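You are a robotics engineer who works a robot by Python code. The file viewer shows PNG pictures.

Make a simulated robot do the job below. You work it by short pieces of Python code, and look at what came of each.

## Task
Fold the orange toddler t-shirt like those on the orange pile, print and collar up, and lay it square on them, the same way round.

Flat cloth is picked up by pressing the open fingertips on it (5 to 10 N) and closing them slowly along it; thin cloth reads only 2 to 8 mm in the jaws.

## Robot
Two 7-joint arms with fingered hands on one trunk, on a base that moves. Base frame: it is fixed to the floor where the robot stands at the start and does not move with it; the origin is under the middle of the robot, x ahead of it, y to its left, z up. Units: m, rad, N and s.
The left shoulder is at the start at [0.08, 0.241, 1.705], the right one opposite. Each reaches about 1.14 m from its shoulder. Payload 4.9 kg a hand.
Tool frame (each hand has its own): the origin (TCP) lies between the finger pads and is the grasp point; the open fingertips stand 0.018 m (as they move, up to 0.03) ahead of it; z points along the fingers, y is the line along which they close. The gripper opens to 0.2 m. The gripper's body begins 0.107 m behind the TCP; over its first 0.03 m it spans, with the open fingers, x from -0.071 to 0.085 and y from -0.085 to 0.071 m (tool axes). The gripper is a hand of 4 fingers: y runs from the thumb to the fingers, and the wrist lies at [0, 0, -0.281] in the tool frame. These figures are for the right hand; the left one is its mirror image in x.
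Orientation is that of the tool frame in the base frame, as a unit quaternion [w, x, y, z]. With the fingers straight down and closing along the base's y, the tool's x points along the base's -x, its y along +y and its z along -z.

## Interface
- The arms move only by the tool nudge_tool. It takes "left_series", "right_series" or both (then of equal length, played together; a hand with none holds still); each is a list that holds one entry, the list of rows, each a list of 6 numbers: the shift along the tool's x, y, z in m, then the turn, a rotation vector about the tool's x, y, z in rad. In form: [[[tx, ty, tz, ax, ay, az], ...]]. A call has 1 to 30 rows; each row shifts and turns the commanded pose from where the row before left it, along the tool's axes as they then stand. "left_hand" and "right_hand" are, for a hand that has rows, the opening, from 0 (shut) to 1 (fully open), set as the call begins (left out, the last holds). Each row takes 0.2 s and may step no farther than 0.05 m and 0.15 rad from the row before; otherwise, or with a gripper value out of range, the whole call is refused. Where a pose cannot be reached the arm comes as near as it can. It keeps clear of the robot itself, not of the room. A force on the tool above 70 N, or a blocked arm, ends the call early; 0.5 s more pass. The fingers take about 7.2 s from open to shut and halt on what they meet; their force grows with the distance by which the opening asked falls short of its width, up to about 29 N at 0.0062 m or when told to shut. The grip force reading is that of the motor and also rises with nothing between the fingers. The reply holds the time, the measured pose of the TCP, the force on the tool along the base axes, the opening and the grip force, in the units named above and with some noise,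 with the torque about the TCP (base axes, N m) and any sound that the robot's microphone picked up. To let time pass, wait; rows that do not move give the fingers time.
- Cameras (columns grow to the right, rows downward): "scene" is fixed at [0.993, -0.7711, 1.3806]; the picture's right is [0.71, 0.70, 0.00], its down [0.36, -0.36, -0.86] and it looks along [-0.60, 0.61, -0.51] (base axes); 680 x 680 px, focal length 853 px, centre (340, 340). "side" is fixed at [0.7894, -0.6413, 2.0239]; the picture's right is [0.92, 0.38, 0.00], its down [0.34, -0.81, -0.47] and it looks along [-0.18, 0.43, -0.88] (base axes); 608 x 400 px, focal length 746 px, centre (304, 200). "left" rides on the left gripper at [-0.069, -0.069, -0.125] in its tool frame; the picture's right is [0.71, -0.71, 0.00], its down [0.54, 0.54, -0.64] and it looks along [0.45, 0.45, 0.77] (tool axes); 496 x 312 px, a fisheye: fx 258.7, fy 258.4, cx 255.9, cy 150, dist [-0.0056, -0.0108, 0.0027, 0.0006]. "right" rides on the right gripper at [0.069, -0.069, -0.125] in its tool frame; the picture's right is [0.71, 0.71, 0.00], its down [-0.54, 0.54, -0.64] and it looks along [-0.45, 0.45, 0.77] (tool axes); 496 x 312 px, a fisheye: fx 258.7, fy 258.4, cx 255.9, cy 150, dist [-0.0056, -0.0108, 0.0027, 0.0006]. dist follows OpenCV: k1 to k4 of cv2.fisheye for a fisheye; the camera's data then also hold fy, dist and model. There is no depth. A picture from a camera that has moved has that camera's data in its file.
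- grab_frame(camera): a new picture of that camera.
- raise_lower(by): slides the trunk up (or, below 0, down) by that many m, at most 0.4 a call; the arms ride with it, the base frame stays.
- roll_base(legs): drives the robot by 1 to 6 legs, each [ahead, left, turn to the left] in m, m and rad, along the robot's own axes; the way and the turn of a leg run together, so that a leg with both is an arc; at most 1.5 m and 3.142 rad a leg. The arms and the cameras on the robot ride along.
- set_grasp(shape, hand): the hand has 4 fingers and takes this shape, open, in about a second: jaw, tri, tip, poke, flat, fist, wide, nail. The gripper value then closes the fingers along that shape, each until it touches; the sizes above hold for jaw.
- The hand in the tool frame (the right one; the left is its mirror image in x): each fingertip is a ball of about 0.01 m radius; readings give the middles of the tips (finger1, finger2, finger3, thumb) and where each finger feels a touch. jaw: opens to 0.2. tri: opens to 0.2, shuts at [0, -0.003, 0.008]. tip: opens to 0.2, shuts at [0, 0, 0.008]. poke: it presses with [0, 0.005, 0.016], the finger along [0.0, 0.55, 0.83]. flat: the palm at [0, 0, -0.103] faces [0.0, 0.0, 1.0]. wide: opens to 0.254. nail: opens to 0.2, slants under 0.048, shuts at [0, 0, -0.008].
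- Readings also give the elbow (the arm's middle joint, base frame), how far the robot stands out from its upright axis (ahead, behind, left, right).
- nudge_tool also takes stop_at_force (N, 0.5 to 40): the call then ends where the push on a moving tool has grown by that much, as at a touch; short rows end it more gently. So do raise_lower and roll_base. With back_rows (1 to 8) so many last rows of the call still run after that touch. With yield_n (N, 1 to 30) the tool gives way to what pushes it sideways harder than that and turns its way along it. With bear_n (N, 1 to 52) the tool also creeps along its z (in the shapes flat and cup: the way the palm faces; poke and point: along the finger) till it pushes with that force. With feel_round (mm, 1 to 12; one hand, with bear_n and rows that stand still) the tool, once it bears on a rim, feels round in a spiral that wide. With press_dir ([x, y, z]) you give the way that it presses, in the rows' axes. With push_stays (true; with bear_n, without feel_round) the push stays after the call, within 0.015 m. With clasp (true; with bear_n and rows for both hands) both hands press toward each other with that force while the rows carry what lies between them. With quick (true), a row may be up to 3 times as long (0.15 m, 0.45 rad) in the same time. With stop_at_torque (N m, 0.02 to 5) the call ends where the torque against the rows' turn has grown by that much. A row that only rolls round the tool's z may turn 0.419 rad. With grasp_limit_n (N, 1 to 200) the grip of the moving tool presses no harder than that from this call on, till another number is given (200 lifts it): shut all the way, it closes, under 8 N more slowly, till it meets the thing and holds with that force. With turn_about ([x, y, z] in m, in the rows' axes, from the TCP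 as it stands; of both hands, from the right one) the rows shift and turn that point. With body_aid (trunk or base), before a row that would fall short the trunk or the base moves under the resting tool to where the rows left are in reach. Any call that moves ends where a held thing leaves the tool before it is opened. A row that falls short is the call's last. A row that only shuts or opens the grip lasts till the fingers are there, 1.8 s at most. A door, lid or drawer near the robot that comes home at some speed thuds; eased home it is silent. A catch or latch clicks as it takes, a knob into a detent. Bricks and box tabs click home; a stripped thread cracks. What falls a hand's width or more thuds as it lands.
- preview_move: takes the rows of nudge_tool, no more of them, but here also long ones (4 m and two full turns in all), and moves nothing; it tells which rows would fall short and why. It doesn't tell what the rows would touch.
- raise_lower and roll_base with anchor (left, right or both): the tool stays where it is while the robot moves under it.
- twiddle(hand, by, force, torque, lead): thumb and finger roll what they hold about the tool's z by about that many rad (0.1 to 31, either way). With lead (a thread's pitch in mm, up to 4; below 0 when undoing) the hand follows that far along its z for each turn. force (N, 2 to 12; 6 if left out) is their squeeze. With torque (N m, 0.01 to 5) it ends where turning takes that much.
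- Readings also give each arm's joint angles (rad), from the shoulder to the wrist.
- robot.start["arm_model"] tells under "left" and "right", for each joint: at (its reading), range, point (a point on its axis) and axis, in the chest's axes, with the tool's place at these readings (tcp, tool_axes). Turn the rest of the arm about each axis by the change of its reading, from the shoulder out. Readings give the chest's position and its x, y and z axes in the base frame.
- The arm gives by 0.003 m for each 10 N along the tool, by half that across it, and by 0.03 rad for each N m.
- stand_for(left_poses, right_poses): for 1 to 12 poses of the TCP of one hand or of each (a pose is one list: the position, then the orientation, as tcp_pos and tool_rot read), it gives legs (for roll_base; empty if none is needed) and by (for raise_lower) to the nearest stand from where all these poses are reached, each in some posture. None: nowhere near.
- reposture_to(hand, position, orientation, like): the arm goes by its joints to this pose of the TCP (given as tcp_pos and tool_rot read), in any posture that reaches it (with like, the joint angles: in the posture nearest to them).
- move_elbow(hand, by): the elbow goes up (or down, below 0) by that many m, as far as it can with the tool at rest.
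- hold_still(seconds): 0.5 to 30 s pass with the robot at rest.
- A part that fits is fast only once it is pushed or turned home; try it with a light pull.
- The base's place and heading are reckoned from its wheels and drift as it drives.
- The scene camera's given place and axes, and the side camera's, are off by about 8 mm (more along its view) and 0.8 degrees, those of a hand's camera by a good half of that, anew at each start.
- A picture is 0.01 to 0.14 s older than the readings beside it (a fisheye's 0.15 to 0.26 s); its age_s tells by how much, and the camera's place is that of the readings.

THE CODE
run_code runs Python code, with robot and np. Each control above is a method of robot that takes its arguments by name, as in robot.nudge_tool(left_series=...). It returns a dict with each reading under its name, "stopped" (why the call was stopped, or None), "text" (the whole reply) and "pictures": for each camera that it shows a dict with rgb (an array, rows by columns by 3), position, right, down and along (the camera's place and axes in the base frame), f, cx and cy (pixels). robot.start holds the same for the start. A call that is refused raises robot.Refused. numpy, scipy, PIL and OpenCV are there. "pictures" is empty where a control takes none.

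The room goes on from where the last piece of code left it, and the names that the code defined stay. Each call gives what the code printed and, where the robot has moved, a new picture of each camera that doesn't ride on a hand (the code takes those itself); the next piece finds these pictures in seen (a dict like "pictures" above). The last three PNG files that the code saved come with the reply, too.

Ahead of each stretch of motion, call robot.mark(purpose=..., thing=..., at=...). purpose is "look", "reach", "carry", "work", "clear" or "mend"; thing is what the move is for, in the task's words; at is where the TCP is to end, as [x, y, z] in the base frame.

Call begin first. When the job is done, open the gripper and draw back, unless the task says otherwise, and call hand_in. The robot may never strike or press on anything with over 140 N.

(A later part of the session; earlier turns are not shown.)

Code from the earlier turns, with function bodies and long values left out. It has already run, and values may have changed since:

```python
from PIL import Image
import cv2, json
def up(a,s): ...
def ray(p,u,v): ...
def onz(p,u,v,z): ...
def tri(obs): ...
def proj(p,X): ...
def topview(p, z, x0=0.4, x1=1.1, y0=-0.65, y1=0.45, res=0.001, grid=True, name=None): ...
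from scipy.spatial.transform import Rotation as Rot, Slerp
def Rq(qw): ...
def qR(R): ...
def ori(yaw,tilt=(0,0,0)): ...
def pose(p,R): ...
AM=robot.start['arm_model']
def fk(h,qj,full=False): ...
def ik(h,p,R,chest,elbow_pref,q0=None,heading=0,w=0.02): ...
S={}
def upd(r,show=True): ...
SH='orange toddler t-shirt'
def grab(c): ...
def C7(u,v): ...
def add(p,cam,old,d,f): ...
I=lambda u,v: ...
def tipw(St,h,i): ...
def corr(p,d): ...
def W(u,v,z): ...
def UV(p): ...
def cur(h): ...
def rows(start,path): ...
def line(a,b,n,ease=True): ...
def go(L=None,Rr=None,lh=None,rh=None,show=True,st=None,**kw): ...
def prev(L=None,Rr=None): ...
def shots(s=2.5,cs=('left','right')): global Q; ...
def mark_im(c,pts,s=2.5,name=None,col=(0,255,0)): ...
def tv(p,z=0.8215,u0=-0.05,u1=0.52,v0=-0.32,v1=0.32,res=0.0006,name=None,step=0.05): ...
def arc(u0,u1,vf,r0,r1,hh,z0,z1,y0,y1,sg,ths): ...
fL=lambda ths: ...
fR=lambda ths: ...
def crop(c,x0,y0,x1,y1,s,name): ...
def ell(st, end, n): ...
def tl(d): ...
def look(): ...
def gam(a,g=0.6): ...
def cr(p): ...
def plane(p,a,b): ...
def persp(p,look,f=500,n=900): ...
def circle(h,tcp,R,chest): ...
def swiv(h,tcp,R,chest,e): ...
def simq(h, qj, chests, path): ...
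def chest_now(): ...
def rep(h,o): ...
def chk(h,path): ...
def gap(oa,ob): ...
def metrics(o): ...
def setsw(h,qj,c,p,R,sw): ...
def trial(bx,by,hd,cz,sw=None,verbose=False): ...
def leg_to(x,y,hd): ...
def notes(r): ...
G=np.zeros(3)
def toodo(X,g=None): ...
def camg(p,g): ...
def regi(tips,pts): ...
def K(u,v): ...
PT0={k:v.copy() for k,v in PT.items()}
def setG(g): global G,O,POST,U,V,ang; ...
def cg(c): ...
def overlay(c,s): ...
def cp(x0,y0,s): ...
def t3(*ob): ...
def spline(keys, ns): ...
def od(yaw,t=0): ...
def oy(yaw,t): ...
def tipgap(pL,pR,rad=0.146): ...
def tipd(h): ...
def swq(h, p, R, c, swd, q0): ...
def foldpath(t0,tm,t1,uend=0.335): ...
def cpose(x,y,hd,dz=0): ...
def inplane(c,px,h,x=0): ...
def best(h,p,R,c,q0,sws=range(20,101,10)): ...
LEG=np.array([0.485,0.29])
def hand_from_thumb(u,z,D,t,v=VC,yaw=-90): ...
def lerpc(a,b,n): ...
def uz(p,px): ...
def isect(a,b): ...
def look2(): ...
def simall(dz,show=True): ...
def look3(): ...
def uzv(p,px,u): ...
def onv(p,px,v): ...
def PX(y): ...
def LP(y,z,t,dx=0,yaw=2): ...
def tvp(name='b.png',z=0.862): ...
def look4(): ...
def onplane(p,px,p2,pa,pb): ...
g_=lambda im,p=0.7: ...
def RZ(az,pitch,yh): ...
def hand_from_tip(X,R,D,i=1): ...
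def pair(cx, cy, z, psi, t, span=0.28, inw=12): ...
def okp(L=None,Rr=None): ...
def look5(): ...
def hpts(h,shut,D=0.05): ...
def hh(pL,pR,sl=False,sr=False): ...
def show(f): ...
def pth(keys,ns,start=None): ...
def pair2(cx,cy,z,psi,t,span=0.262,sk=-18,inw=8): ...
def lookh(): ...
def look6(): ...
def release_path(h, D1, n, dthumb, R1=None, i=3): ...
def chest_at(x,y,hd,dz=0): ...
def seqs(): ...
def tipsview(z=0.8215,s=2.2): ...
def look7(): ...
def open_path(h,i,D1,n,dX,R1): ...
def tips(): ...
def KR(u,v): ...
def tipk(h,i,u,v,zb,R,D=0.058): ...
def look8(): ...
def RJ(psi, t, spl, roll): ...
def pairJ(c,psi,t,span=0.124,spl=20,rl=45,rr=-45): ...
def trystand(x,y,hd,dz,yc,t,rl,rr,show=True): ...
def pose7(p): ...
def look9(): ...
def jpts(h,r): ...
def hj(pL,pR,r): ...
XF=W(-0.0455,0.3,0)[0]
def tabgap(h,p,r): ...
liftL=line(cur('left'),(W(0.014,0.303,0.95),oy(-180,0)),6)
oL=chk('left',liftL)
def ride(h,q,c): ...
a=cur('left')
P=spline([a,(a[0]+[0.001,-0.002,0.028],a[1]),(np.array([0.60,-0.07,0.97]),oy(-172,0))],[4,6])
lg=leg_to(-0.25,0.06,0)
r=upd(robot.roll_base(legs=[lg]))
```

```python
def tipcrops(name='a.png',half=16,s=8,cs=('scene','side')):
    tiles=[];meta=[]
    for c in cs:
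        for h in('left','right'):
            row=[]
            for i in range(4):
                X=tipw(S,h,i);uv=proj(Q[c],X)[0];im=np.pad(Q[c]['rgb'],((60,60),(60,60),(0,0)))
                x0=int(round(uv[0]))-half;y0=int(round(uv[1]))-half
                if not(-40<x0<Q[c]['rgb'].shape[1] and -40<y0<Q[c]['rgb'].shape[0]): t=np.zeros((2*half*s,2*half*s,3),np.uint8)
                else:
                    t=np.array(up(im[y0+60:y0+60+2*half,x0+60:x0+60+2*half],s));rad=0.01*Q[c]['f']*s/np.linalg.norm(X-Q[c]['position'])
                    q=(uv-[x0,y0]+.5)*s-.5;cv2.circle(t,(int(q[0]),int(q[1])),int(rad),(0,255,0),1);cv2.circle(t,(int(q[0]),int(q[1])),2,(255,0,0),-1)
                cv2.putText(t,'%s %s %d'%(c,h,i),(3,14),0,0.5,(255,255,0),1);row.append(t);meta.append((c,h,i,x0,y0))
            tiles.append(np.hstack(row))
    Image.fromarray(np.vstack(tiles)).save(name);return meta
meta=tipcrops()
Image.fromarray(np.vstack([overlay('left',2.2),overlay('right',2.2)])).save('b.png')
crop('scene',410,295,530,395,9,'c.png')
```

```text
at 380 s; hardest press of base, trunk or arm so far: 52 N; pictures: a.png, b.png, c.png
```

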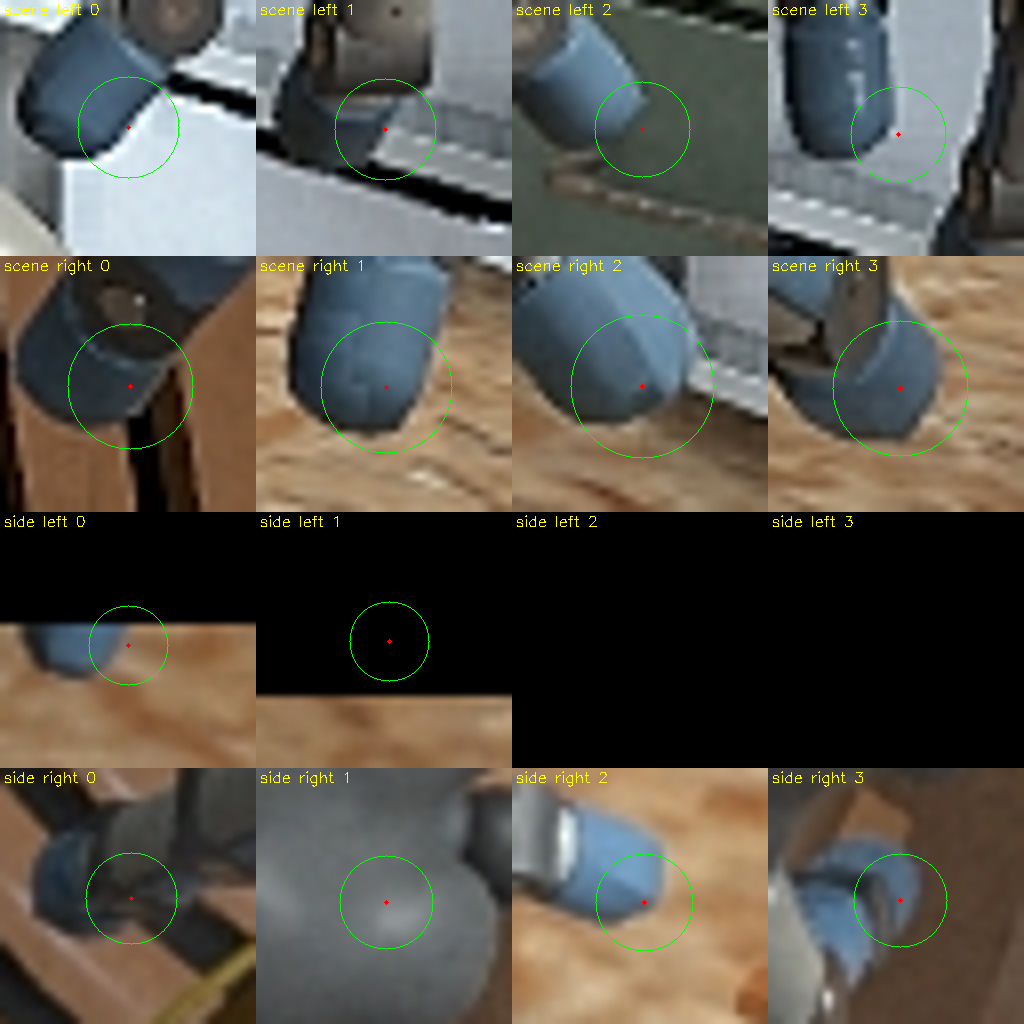

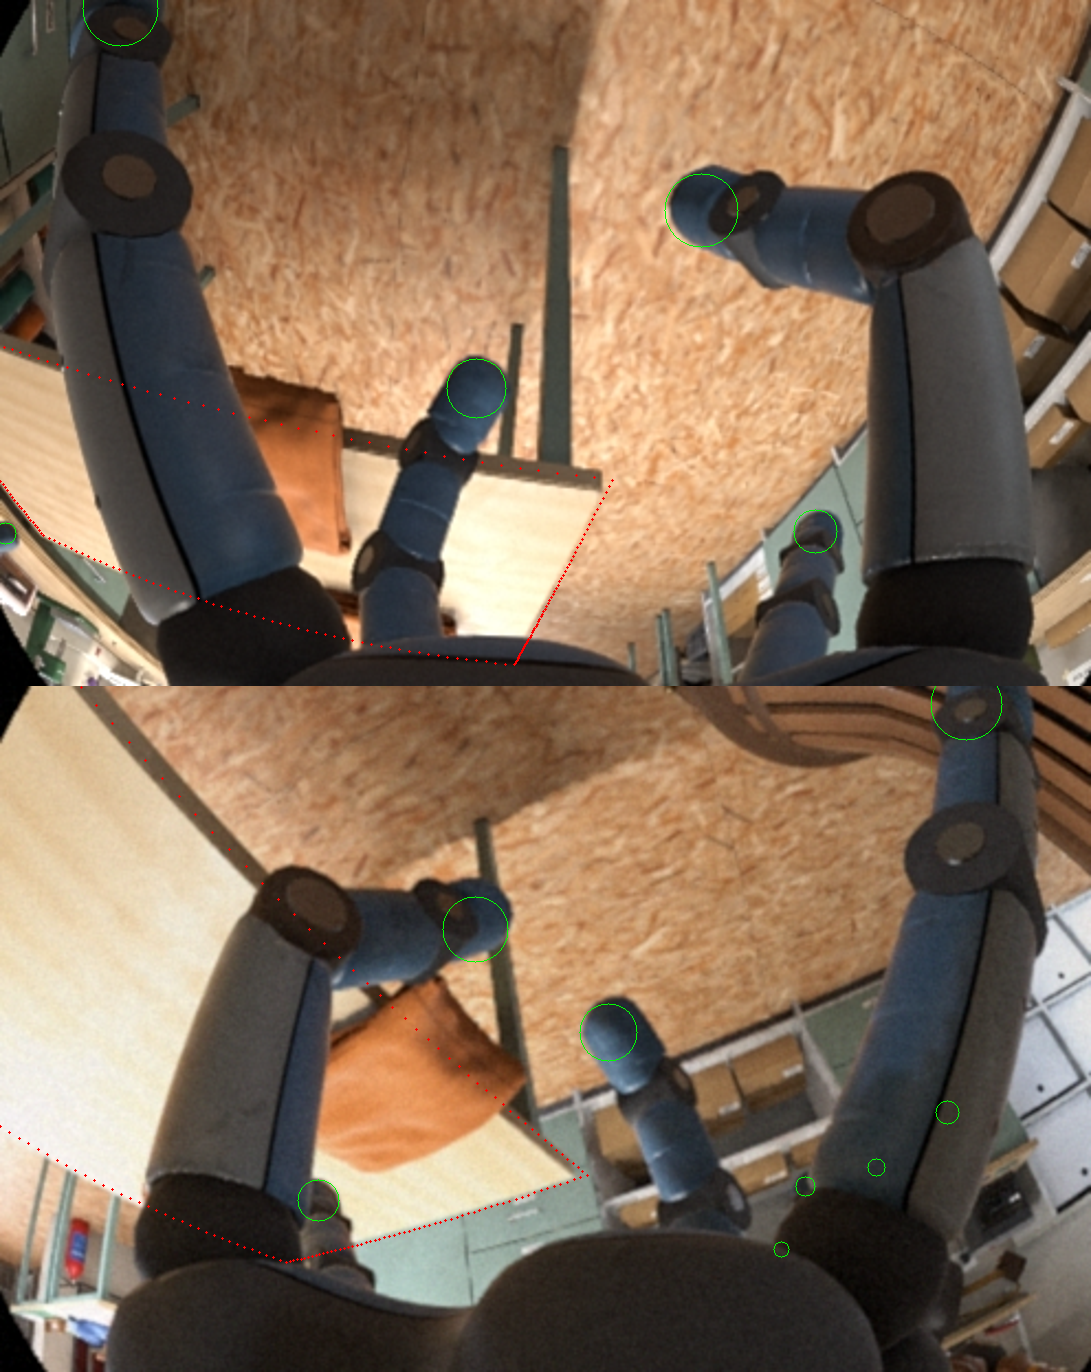

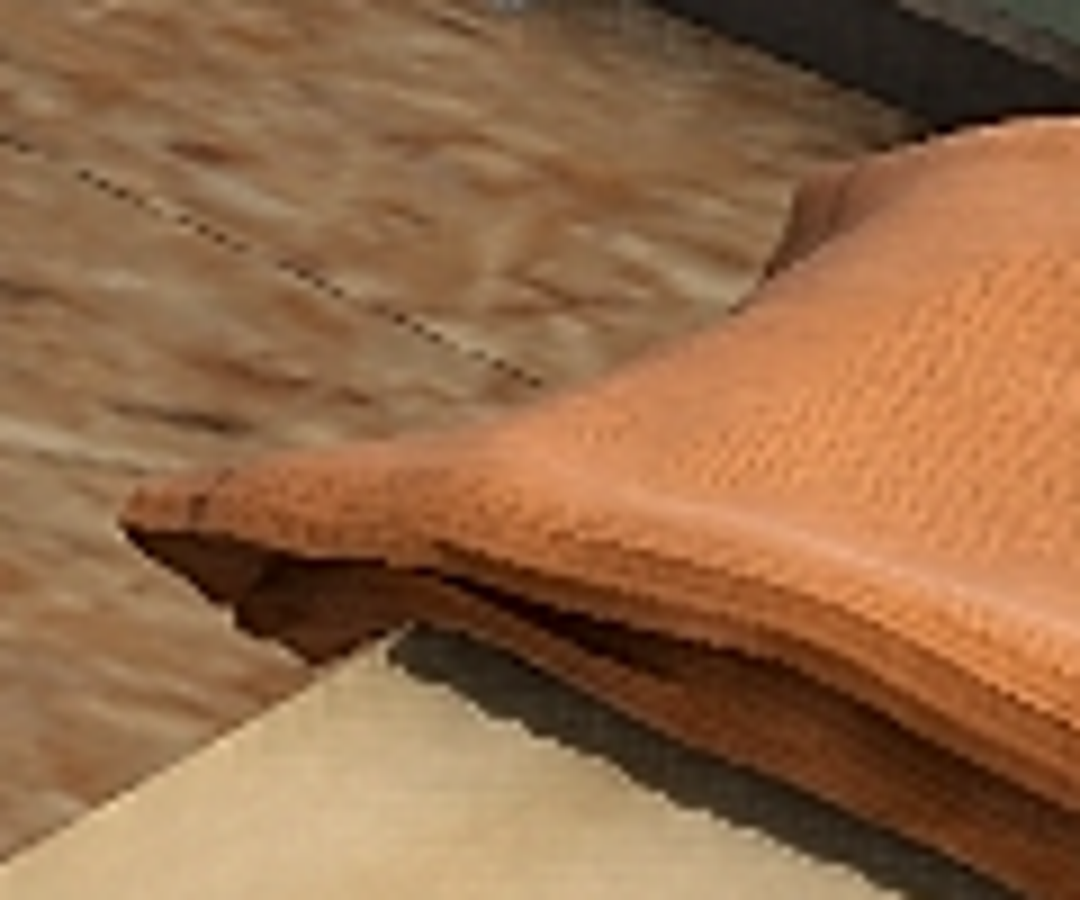

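```python
def tobs(meta,d,s=8):
    out=[]
    for c,h,i,x0,y0 in meta:
        if (c,h,i) in d: u,v=d[(c,h,i)];out.append((c,tipw(S,h,i),(x0+(u+.5)/s-.5,y0+(v+.5)/s-.5)))
    return out
d={('scene','left',0):(70,106),('scene','left',2):(80,100),('scene','left',3):(70,110),('scene','right',0):(78,106),('scene','right',1):(102,114),('scene','right',2):(100,99),('scene','right',3):(104,119),('side','left',0):(75,125),('side','right',0):(80,120),('side','right',2):(108,110),('side','right',3):(107,114)}
Gold=G.copy()
PILE0={k:Rot.from_euler('z',-G[2]).apply(np.array(v)-[0.7+G[0],-0.2+G[1],0])+[0.7,-0.2,0] for k,v in dict(Fn=(0.7618,0.2525,0.857),Ff=(0.9296,0.2567,0.857),Cn=(0.8064,0.0344,0.857),Cf=(0.9073,0.0417,0.857)).items()}
LEG0=Rot.from_euler('z',-G[2]).apply(np.r_[LEG,0]-[0.7+G[0],-0.2+G[1],0])+[0.7,-0.2,0]
g=regi(tobs(meta,d),[('left',PT0['tNL'],K(602,490)),('right',PT0['tNL'],K(574,1175))])
print(Gold,g,'shift at packet',toodo([0.45,0.05,0],g)-toodo([0.45,0.05,0],Gold))
setG(g);shots(cs=());meta=tipcrops()
Image.fromarray(np.vstack([overlay('left',2.2),overlay('right',2.2)])).save('b.png')
tv(Q['side'],z=0.82,u0=-0.16,u1=0.2,v0=0.14,v1=0.46,res=0.00035,name='c.png')
```

```text
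[ 0.0125 -0.0086  0.006 ] [ 0.6  1.1 -2.2  1.4  0.   1.2  2.5  1.6 -0.6 -0.  -0.2  0.6  0.1 -0.7
  0.2 -0.4  2.2  0.1 -1.  -0.5 -0.7 -0.  -0.1 -0.1  0.   1.3]
[ 0.00488624 -0.00087097  0.02151793] [ 0.01251869 -0.00862064  0.00599723] shift at packet [ 0.01145883 -0.00381652  0.        ]
at 380 s; hardest press of base, trunk or arm so far: 52 N; pictures: a.png, b.png, c.png
```

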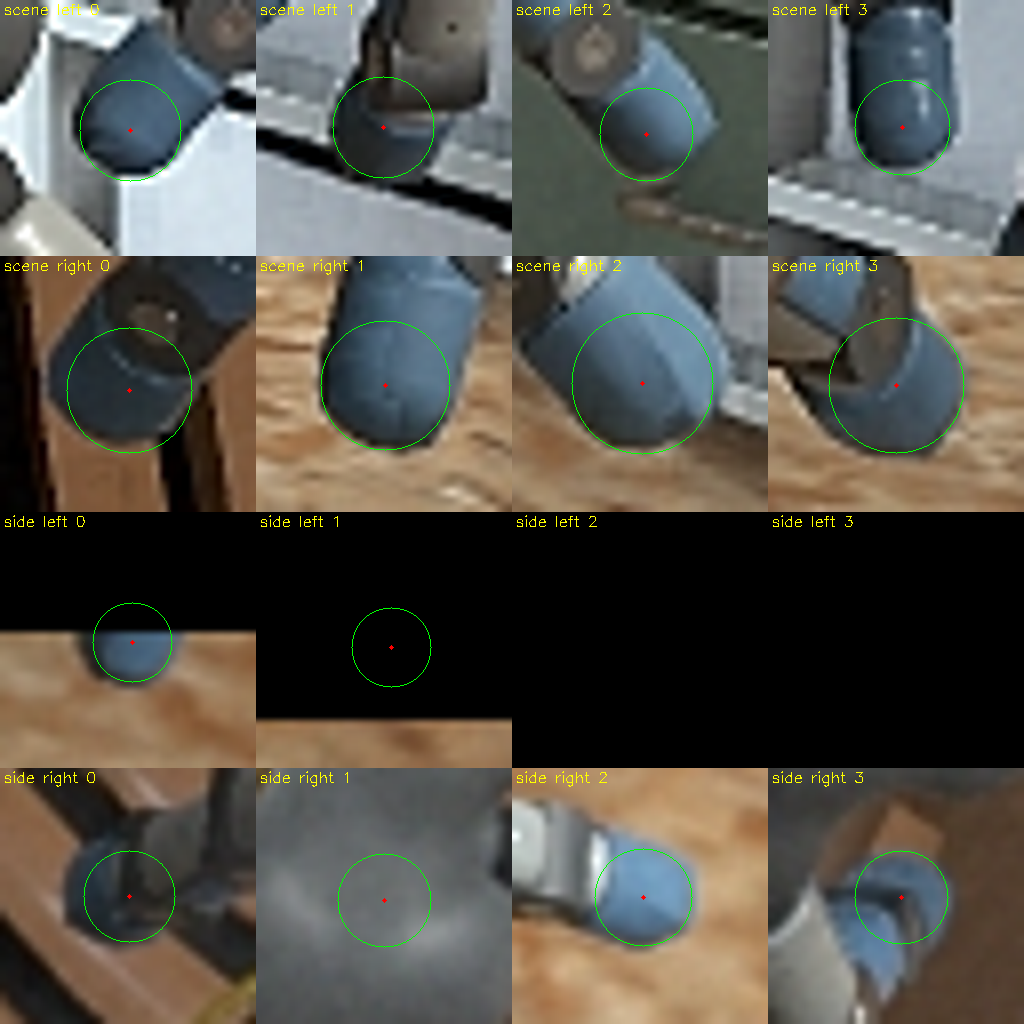

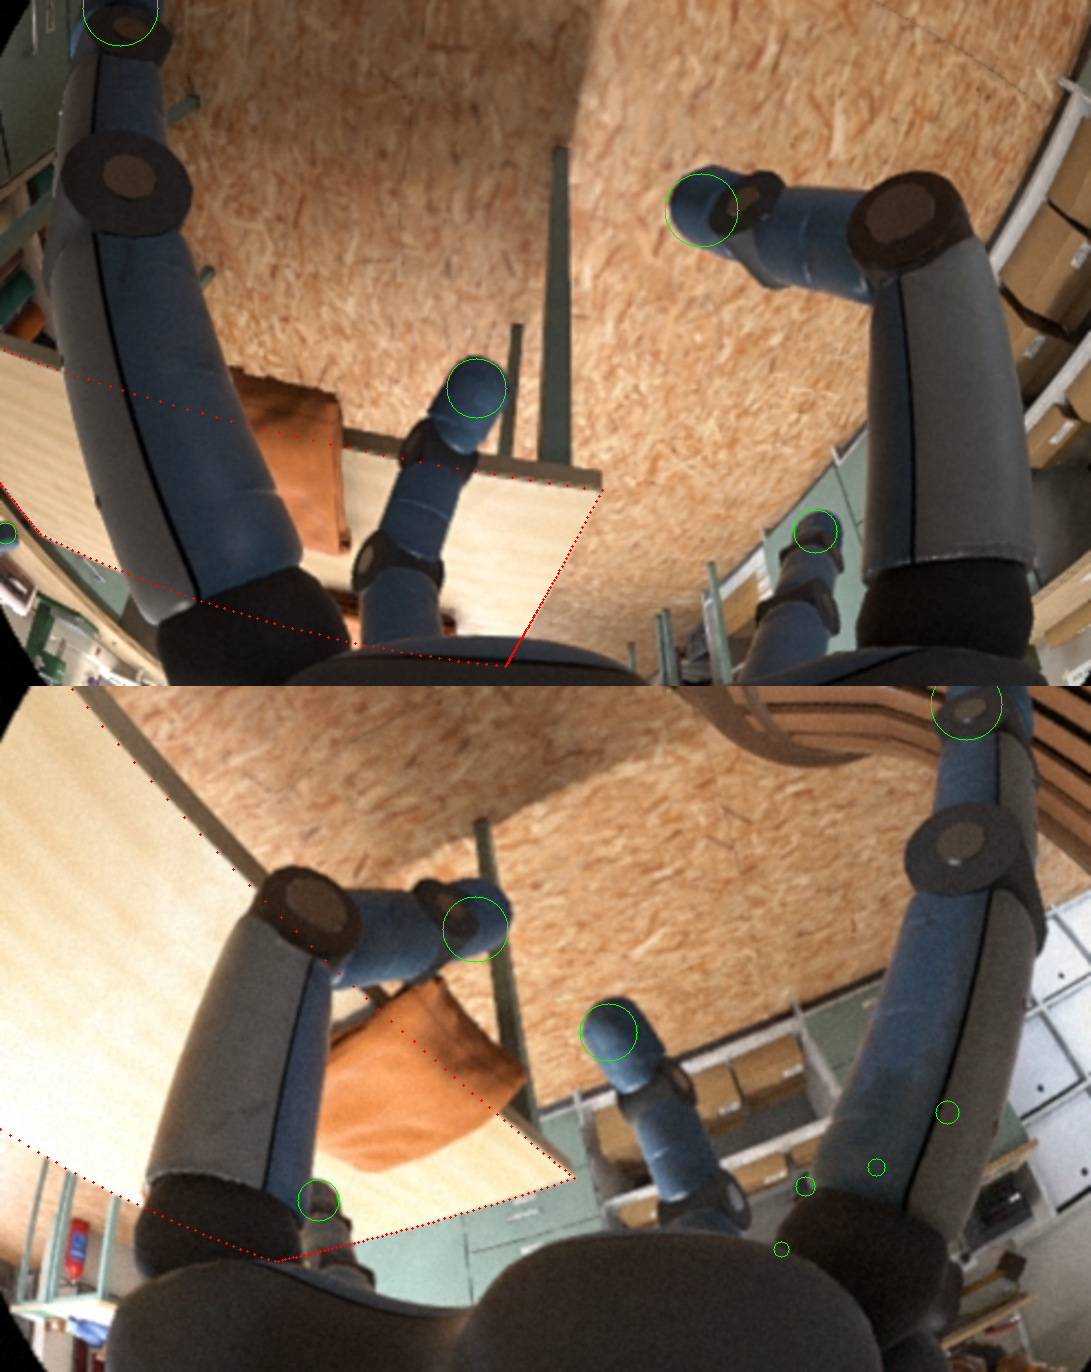

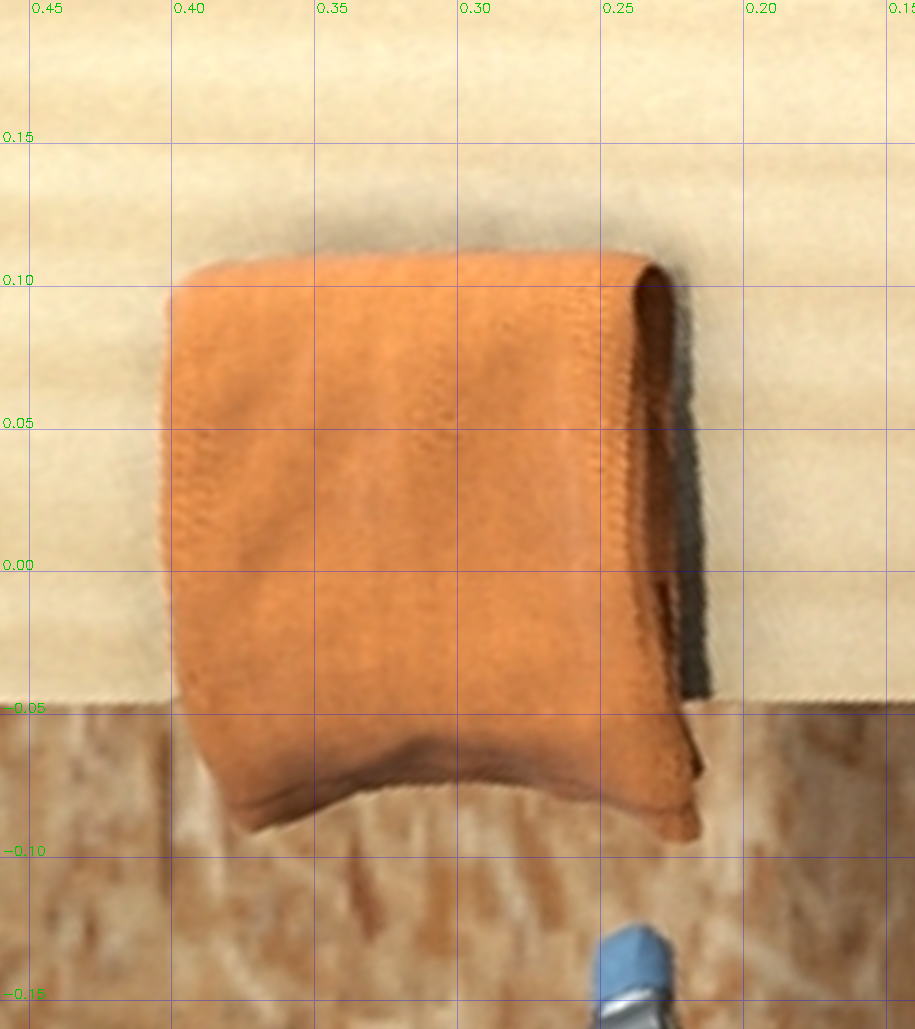

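```python
VC=0.305;XF=W(-0.0455,VC,0)[0]
hov=pairJ(W(-0.15,VC,0.795),90,70,span=0.14)
n=24
PL=line(cur('left'),hov[0],n);PR=line(cur('right'),hov[1],n)
rs=np.maximum(0.11-0.0028*np.arange(1,n+1),0.055)
print(hj(PL,PR,rs));print([tabgap('left',p,r_) for p,r_ in zip(PL,rs)][::3],[tabgap('right',p,r_) for p,r_ in zip(PR,rs)][::3])
print(np.abs(np.array(rows(cur('left'),PL))).max(0).round(3),np.abs(np.array(rows(cur('right'),PR))).max(0).round(3))
chk('left',PL);chk('right',PR);prev(L=PL,Rr=PR)
for k,h in enumerate(('left','right')):
    print(h,'axes',hov[k][1].as_matrix().T.round(2).tolist(),'cam',(hov[k][0]+hov[k][1].apply([(-1,1)[k]*0.069,-0.069,-0.125])).round(3))
    for sw in (30,45,60,75,90):
        q,e,d_=swq(h,hov[k][0],hov[k][1],chest_now(),sw,S[h+'_joint angles']);print('   ',sw,q.round(2),e.round(2))
```

```text
[0.223, 0.218, 0.212, 0.204, 0.197, 0.188, 0.18, 0.171, 0.162, 0.153, 0.143, 0.134, 0.125, 0.116, 0.106, 0.098, 0.089, 0.081, 0.074, 0.066, 0.058, 0.051, 0.045, 0.04]
[0.2274, 0.2177, 0.2027, 0.1769, 0.147, 0.119, 0.0954, 0.0761] [0.1634, 0.1551, 0.1421, 0.1254, 0.1069, 0.09, 0.0787, 0.0726]
[0.003 0.008 0.014 0.059 0.027 0.022] [0.006 0.002 0.012 0.019 0.064 0.032]
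left end q [ 1.29  0.68 -2.49  1.66 -1.14 -0.69  1.21] elbow [-0.058  0.538  1.097] post 0.912 min y 0.538 min z 1.097 |j6| 1.62 j4 1.66..2.36 j1 1.16..1.29 j3 2.50 j7 1.21 err 0.000
right end q [ 2.52  0.37 -2.93  1.67 -0.43 -0.07 -0.14] elbow [-0.253 -0.259  1.035] post 0.315 min y -0.557 min z 1.035 |j6| 0.96 j4 1.67..2.10 j1 0.97..2.52 j3 2.93 j7 0.93 err 0.000
right hand would fall short: row 22 (row 22: joint 1, 3 at its end (1 is at the shoulder); short by 0.006 m and 0.035 rad; another posture of the arm reaches the last pose; with body_aid the robot looks for a place from which the rows are in reach)
left fingertips at the last pose, as now bent (base frame): [[0.278, 0.033, 0.718], [0.366, 0.09, 0.83], [0.418, 0.224, 0.887], [0.366, 0.151, 0.761]]
right fingertips at the last pose, as now bent (base frame): [[0.279, 0.072, 0.716], [0.365, 0.0, 0.816], [0.412, -0.124, 0.886], [0.363, -0.039, 0.773]]
left axes [[0.48, 0.66, 0.58], [0.0, -0.66, 0.75], [0.88, -0.36, -0.32]] cam [0.216 0.168 0.746]
    30 [ 1.91  0.45 -2.62  1.66 -1.19 -0.29  0.85] [-0.19  0.46  1.05]
    45 [ 1.58  0.55 -2.52  1.66 -1.2  -0.48  1.05] [-0.13  0.51  1.07]
    60 [ 1.32  0.66 -2.49  1.66 -1.15 -0.67  1.19] [-0.07  0.54  1.09]
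    75 [ 1.1   0.78 -2.5   1.66 -1.08 -0.84  1.32] [0.   0.55 1.12]
    90 [ 0.89  0.88 -2.55  1.66 -0.98 -1.02  1.45] [0.07 0.54 1.16]
right axes [[-0.46, 0.67, -0.58], [0.03, 0.66, 0.75], [0.89, 0.33, -0.32]] cam [ 0.212 -0.063  0.746]
    30 [ 1.95  0.45 -2.64  1.67 -1.21 -0.29  0.87] [-0.2  -0.34  1.05]
    45 [ 1.63  0.55 -2.54  1.67 -1.22 -0.48  1.06] [-0.15 -0.39  1.07]
    60 [ 1.36  0.66 -2.5   1.67 -1.16 -0.67  1.19] [-0.08 -0.42  1.09]
    75 [ 1.13  0.77 -2.51  1.67 -1.09 -0.85  1.32] [-0.01 -0.43  1.12]
    90 [ 0.92  0.88 -2.56  1.67 -0.99 -1.02  1.45] [ 0.05 -0.43  1.16]
at 380 s; hardest press of base, trunk or arm so far: 52 N; pictures: scene, side
```

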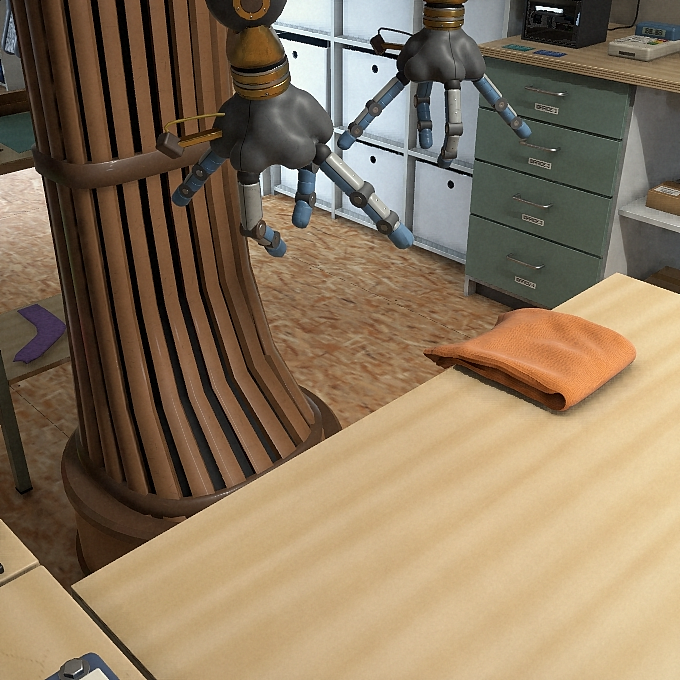

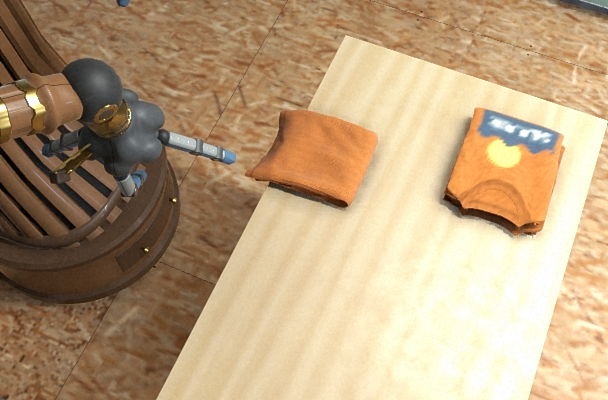

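```python
rg=np.array(AM['right']['range'])
def marg(o): Qs=np.array([x[0] for x in o]);return float(np.minimum(Qs-rg[:,0],rg[:,1]-Qs).min())
res=[]
for t in (62,70):
  hov=pairJ(W(-0.135,VC,0.795),90,t,span=0.14);g_end=pairJ(W(-0.058,VC,0.80),90,t,span=0.12)
  for my in(-0.2,-0.1,-0.02):
    for mz in(0.85,0.95):
      for mt in(20,40,60):
        for ms in(0,20,40):
          for mr in(-90,-45,0):
            mid=(np.array([0.36,my,mz]),RJ(90,mt,ms,mr))
            P=spline([cur('right'),mid,hov[1]],[10,10])+line(hov[1],g_end[1],4)
            o=simq('right',S['right_joint angles'],chest_now(),P)
            ang_=sum(np.linalg.norm(r_[3:]) for r_ in np.array(rows(cur('right'),P)))
            res.append((round(marg(o),2),t,my,mz,mt,ms,mr,round(ang_,2),o[-1][0].round(2).tolist(),round(min(x[1][1] for x in o),2)))
res.sort(reverse=True)
for x in res[:14]: print(x)
print()
for x in [x for x in res if x[7]<2.0][:12]: print(x)
```

```text
(0.15, 62, -0.02, 0.95, 40, 20, 0, np.float64(2.81), [1.2, 0.62, -2.18, 1.6, -0.66, -0.51, 0.79], np.float64(-0.54))
(0.15, 62, -0.02, 0.95, 20, 0, -90, np.float64(1.61), [1.14, 0.66, -2.19, 1.6, -0.69, -0.54, 0.88], np.float64(-0.52))
(0.15, 62, -0.02, 0.85, 60, 0, -45, np.float64(1.84), [1.17, 0.64, -2.19, 1.6, -0.68, -0.53, 0.84], np.float64(-0.53))
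(0.15, 62, -0.02, 0.85, 40, 0, -90, np.float64(1.73), [1.1, 0.7, -2.21, 1.6, -0.71, -0.58, 0.95], np.float64(-0.52))
(0.15, 62, -0.02, 0.85, 20, 0, -90, np.float64(1.61), [1.2, 0.61, -2.18, 1.6, -0.66, -0.5, 0.78], np.float64(-0.52))
(0.15, 62, -0.1, 0.95, 60, 0, -90, np.float64(2.02), [1.18, 0.63, -2.18, 1.6, -0.67, -0.52, 0.82], np.float64(-0.54))
(0.15, 62, -0.1, 0.95, 40, 0, -45, np.float64(1.83), [1.1, 0.7, -2.21, 1.6, -0.71, -0.58, 0.95], np.float64(-0.55))
(0.15, 62, -0.1, 0.85, 40, 0, 0, np.float64(2.96), [1.16, 0.64, -2.19, 1.6, -0.68, -0.53, 0.84], np.float64(-0.55))
(0.15, 62, -0.1, 0.85, 40, 0, -45, np.float64(1.83), [1.2, 0.61, -2.18, 1.6, -0.66, -0.5, 0.77], np.float64(-0.54))
(0.15, 62, -0.1, 0.85, 20, 20, 0, np.float64(3.09), [1.17, 0.64, -2.19, 1.6, -0.68, -0.52, 0.83], np.float64(-0.54))
(0.15, 62, -0.1, 0.85, 20, 0, -45, np.float64(2.01), [1.09, 0.7, -2.21, 1.6, -0.71, -0.58, 0.96], np.float64(-0.53))
(0.14, 62, -0.02, 0.95, 60, 0, -45, np.float64(1.84), [1.05, 0.74, -2.23, 1.6, -0.72, -0.61, 1.02], np.float64(-0.54))
(0.14, 62, -0.02, 0.95, 40, 0, -90, np.float64(1.73), [1.04, 0.75, -2.23, 1.6, -0.72, -0.62, 1.05], np.float64(-0.52))
(0.14, 62, -0.02, 0.95, 20, 40, 0, np.float64(3.16), [1.21, 0.6, -2.17, 1.6, -0.65, -0.49, 0.75], np.float64(-0.53))

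(0.15, 62, -0.02, 0.95, 20, 0, -90, np.float64(1.61), [1.14, 0.66, -2.19, 1.6, -0.69, -0.54, 0.88], np.float64(-0.52))
(0.15, 62, -0.02, 0.85, 60, 0, -45, np.float64(1.84), [1.17, 0.64, -2.19, 1.6, -0.68, -0.53, 0.84], np.float64(-0.53))
(0.15, 62, -0.02, 0.85, 40, 0, -90, np.float64(1.73), [1.1, 0.7, -2.21, 1.6, -0.71, -0.58, 0.95], np.float64(-0.52))
(0.15, 62, -0.02, 0.85, 20, 0, -90, np.float64(1.61), [1.2, 0.61, -2.18, 1.6, -0.66, -0.5, 0.78], np.float64(-0.52))
(0.15, 62, -0.1, 0.95, 40, 0, -45, np.float64(1.83), [1.1, 0.7, -2.21, 1.6, -0.71, -0.58, 0.95], np.float64(-0.55))
(0.15, 62, -0.1, 0.85, 40, 0, -45, np.float64(1.83), [1.2, 0.61, -2.18, 1.6, -0.66, -0.5, 0.77], np.float64(-0.54))
(0.14, 62, -0.02, 0.95, 60, 0, -45, np.float64(1.84), [1.05, 0.74, -2.23, 1.6, -0.72, -0.61, 1.02], np.float64(-0.54))
(0.14, 62, -0.02, 0.95, 40, 0, -90, np.float64(1.73), [1.04, 0.75, -2.23, 1.6, -0.72, -0.62, 1.05], np.float64(-0.52))
(0.14, 62, -0.02, 0.95, 20, 20, -45, np.float64(1.84), [1.23, 0.59, -2.17, 1.6, -0.65, -0.49, 0.73], np.float64(-0.53))
(0.14, 62, -0.02, 0.85, 40, 0, -45, np.float64(1.83), [1.03, 0.76, -2.24, 1.6, -0.72, -0.63, 1.06], np.float64(-0.53))
(0.14, 62, -0.1, 0.95, 40, 0, -90, np.float64(1.73), [1.21, 0.6, -2.17, 1.6, -0.65, -0.49, 0.75], np.float64(-0.53))
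(0.14, 62, -0.1, 0.85, 40, 0, -90, np.float64(1.73), [1.27, 0.55, -2.16, 1.6, -0.61, -0.46, 0.64], np.float64(-0.53))
at 380 s; hardest press of base, trunk or arm so far: 52 N; pictures: none, as the robot has not moved
```

```python
hov=pairJ(W(-0.135,VC,0.795),90,66,span=0.14)
mid=(np.array([0.345,-0.075,0.915]),RJ(90,42,0,-62))
PR=spline([cur('right'),mid,hov[1]],[11,11]);n=22;PL=line(cur('left'),hov[0],n)
rs=np.maximum(0.11-0.0028*np.arange(1,n+1),0.055)
d_=hj(PL,PR,rs);print(d_);print(min(tabgap('left',p,r_) for p,r_ in zip(PL,rs)),min(tabgap('right',p,r_) for p,r_ in zip(PR,rs)))
def xmax(h,P,rs): return max(((p[0]+p[1].apply(jpts(h,r_)[:,:3]))[:,0]+0.01).max() for p,r_ in zip(P,rs))
print('xmax',xmax('left',PL,rs),xmax('right',PR,rs),'hem x',W(-0.096,VC,0)[0])
print(np.abs(np.array(rows(cur('right'),PR))).max(0).round(3))
oL=chk('left',PL);oR=chk('right',PR);print(marg(oL),marg(oR));prev(L=PL,Rr=PR)
for h,P in(('left',PL),('right',PR)):
    for p,r_ in list(zip(P,rs))[::3]:
        X=p[0]+p[1].apply([[r_,0,0.008],[0,r_,0.008],[-r_,0,0.008],[0,-r_,0.008]]);print(h,X[np.argsort(-X[:,0])[:3]].round(3).tolist())
```

```text
[0.215, 0.204, 0.192, 0.181, 0.169, 0.156, 0.144, 0.132, 0.121, 0.111, 0.101, 0.093, 0.085, 0.078, 0.071, 0.065, 0.06, 0.055, 0.051, 0.047, 0.043, 0.04]
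0.05 0.0537
xmax 0.41932306510825385 0.42756472184180694 hem x 0.41848018625442146
[0.008 0.006 0.009 0.048 0.078 0.065]
left end q [ 1.3   0.67 -2.43  1.68 -0.97 -0.62  1.06] elbow [-0.059  0.537  1.096] post 0.904 min y 0.537 min z 1.096 |j6| 1.62 j4 1.68..2.36 j1 1.16..1.30 j3 2.44 j7 1.06 err 0.000
right end q [ 1.3   0.69 -2.44  1.69 -0.98 -0.65  1.1 ] elbow [-0.065 -0.425  1.102] post 0.315 min y -0.536 min z 1.102 |j6| 1.38 j4 1.69..2.22 j1 0.97..1.30 j3 2.44 j7 1.10 err 0.000
0.12339224127745041 0.12266872877151958
every row is in reach
left fingertips at the last pose, as now bent (base frame): [[0.288, 0.033, 0.724], [0.384, 0.089, 0.829], [0.439, 0.223, 0.883], [0.379, 0.151, 0.761]]
right fingertips at the last pose, as now bent (base frame): [[0.289, 0.072, 0.722], [0.381, 0.0, 0.816], [0.433, -0.125, 0.882], [0.377, -0.039, 0.773]]
left [[0.28, 0.193, 0.961], [0.248, 0.341, 0.958], [0.132, 0.161, 0.957]]
left [[0.291, 0.179, 0.953], [0.269, 0.317, 0.945], [0.155, 0.156, 0.933]]
left [[0.306, 0.161, 0.941], [0.295, 0.288, 0.927], [0.185, 0.147, 0.902]]
left [[0.324, 0.256, 0.906], [0.323, 0.142, 0.923], [0.222, 0.249, 0.851]]
left [[0.351, 0.225, 0.883], [0.34, 0.123, 0.901], [0.271, 0.222, 0.817]]
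left [[0.375, 0.195, 0.86], [0.357, 0.106, 0.876], [0.317, 0.195, 0.789]]
left [[0.394, 0.17, 0.839], [0.372, 0.094, 0.851], [0.354, 0.171, 0.769]]
left [[0.409, 0.156, 0.825], [0.384, 0.083, 0.836], [0.378, 0.156, 0.754]]
right [[0.409, -0.119, 0.982], [0.335, -0.247, 0.951], [0.278, -0.046, 1.001]]
right [[0.417, -0.12, 0.983], [0.328, -0.218, 0.938], [0.314, -0.025, 0.98]]
right [[0.415, -0.119, 0.976], [0.347, -0.013, 0.96], [0.324, -0.187, 0.918]]
right [[0.406, -0.115, 0.962], [0.372, -0.006, 0.941], [0.321, -0.155, 0.893]]
right [[0.402, -0.101, 0.936], [0.38, -0.0, 0.922], [0.333, -0.126, 0.862]]
right [[0.403, -0.084, 0.901], [0.381, 0.006, 0.898], [0.349, -0.099, 0.828]]
right [[0.403, -0.068, 0.863], [0.382, 0.01, 0.867], [0.363, -0.074, 0.794]]
right [[0.406, -0.057, 0.825], [0.383, 0.016, 0.836], [0.374, -0.057, 0.754]]
at 380 s; hardest press of base, trunk or arm so far: 52 N; pictures: scene, side
```

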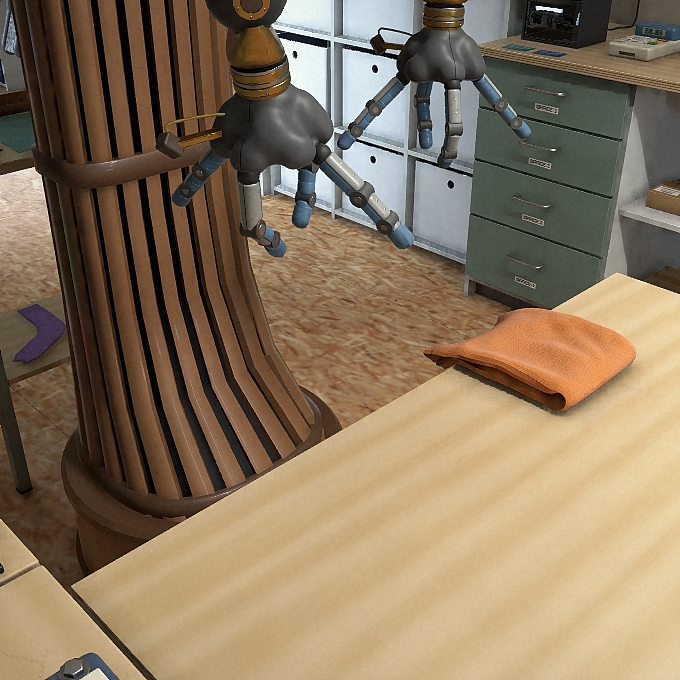

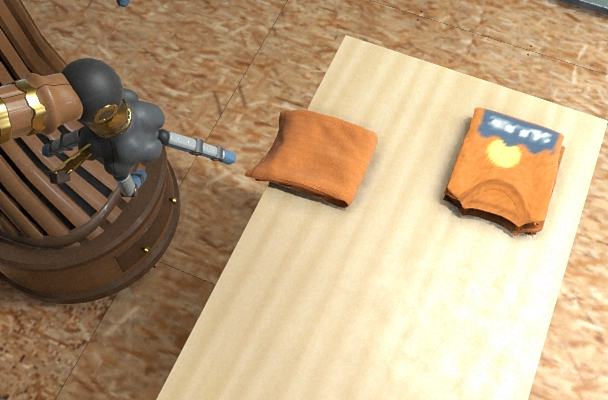

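```python
hov=pairJ(W(-0.146,VC,0.805),90,66,span=0.14)
mid=(np.array([0.34,-0.075,0.915]),RJ(90,42,0,-62))
upd(robot.set_grasp(shape='jaw',hand='left'),False);upd(robot.set_grasp(shape='jaw',hand='right'))
PR=spline([cur('right'),mid,hov[1]],[10,10]);PL=line(cur('left'),hov[0],20)
print(min(hj(PL,PR,np.maximum(0.11-0.0028*np.arange(0,20),0.06))))
okp(L=PL,Rr=PR);r=go(L=PL,Rr=PR,lh=0.5,rh=0.5);notes(r)
def jt():
    for h in('left','right'):
        print(h,np.array(S[h+'_fingertips']).round(4).tolist());print('    ',[(UV(tipw(S,h,i)).round(3).tolist(),round(float(tipw(S,h,i)[2]),3)) for i in range(4)])
jt()
def look10():
    shots(cs=())
    Image.fromarray(np.vstack([np.array(up(Q['scene']['rgb'][230:450,330:660],3.4))[:,:1120],np.array(up(Q['side']['rgb'][70:230,150:400],4.5))[:,:1120]])).save('a.png')
    up(g_(Q['left']['rgb'],0.7),2.5).save('b.png');up(g_(Q['right']['rgb'],0.7),2.5).save('c.png')
look10()
```

```text
t 381.4 stopped None
  left [0.1856, 0.2548, 0.9698] yaw -122.4 z [-0.   -0.01 -1.  ] F [-2.8, 0.3, -0.9] w 0.1994 g 0.0 elb [0.037, 0.645, 1.254] q [1.166, 1.117, -2.002, 2.37, 0.96, -1.618, 0.73]
  right [0.3021, -0.1567, 0.9887] yaw 19.7 z [-0.09  0.23 -0.97] F [1.0, 0.8, 1.3] w 0.1904 g 0.0 elb [0.122, -0.533, 1.449] q [0.97, 1.578, -2.07, 2.039, 1.553, -0.965, -0.911]
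0.037
t 386.5 stopped None
  left [0.3624, 0.1231, 0.8092] yaw -175.3 z [ 0.85 -0.36 -0.38] F [-3.7, 1.7, -2.6] w 0.0992 g 0.1 elb [-0.06, 0.547, 1.104] q [1.311, 0.702, -2.461, 1.74, -0.956, -0.658, 1.047]
  right [0.3601, -0.0227, 0.808] yaw -6.8 z [ 0.86  0.33 -0.38] F [-0.8, 0.0, 2.9] w 0.0989 g 0.0 elb [-0.065, -0.436, 1.107] q [1.306, 0.716, -2.473, 1.744, -0.96, -0.689, 1.073]
['hardest press of base, trunk or arm so far: 52 N']
left [[-0.0592, -0.0004, 0.0075], [0.0002, 0.0584, 0.0074], [0.0593, -0.0002, 0.0075], [0.0006, -0.0603, 0.0076]]
     [([-0.177, 0.336], 0.774), ([-0.143, 0.337], 0.85), ([-0.117, 0.415], 0.839), ([-0.151, 0.416], 0.762)]
right [[0.0588, 0.0002, 0.0079], [0.0005, 0.059, 0.0079], [-0.0595, 0.0003, 0.0079], [-0.0002, -0.0597, 0.0086]]
     [([-0.176, 0.274], 0.773), ([-0.143, 0.274], 0.849), ([-0.116, 0.196], 0.838), ([-0.15, 0.195], 0.76)]
at 387 s; hardest press of base, trunk or arm so far: 52 N; pictures: scene, side, a.png, b.png, c.png
```

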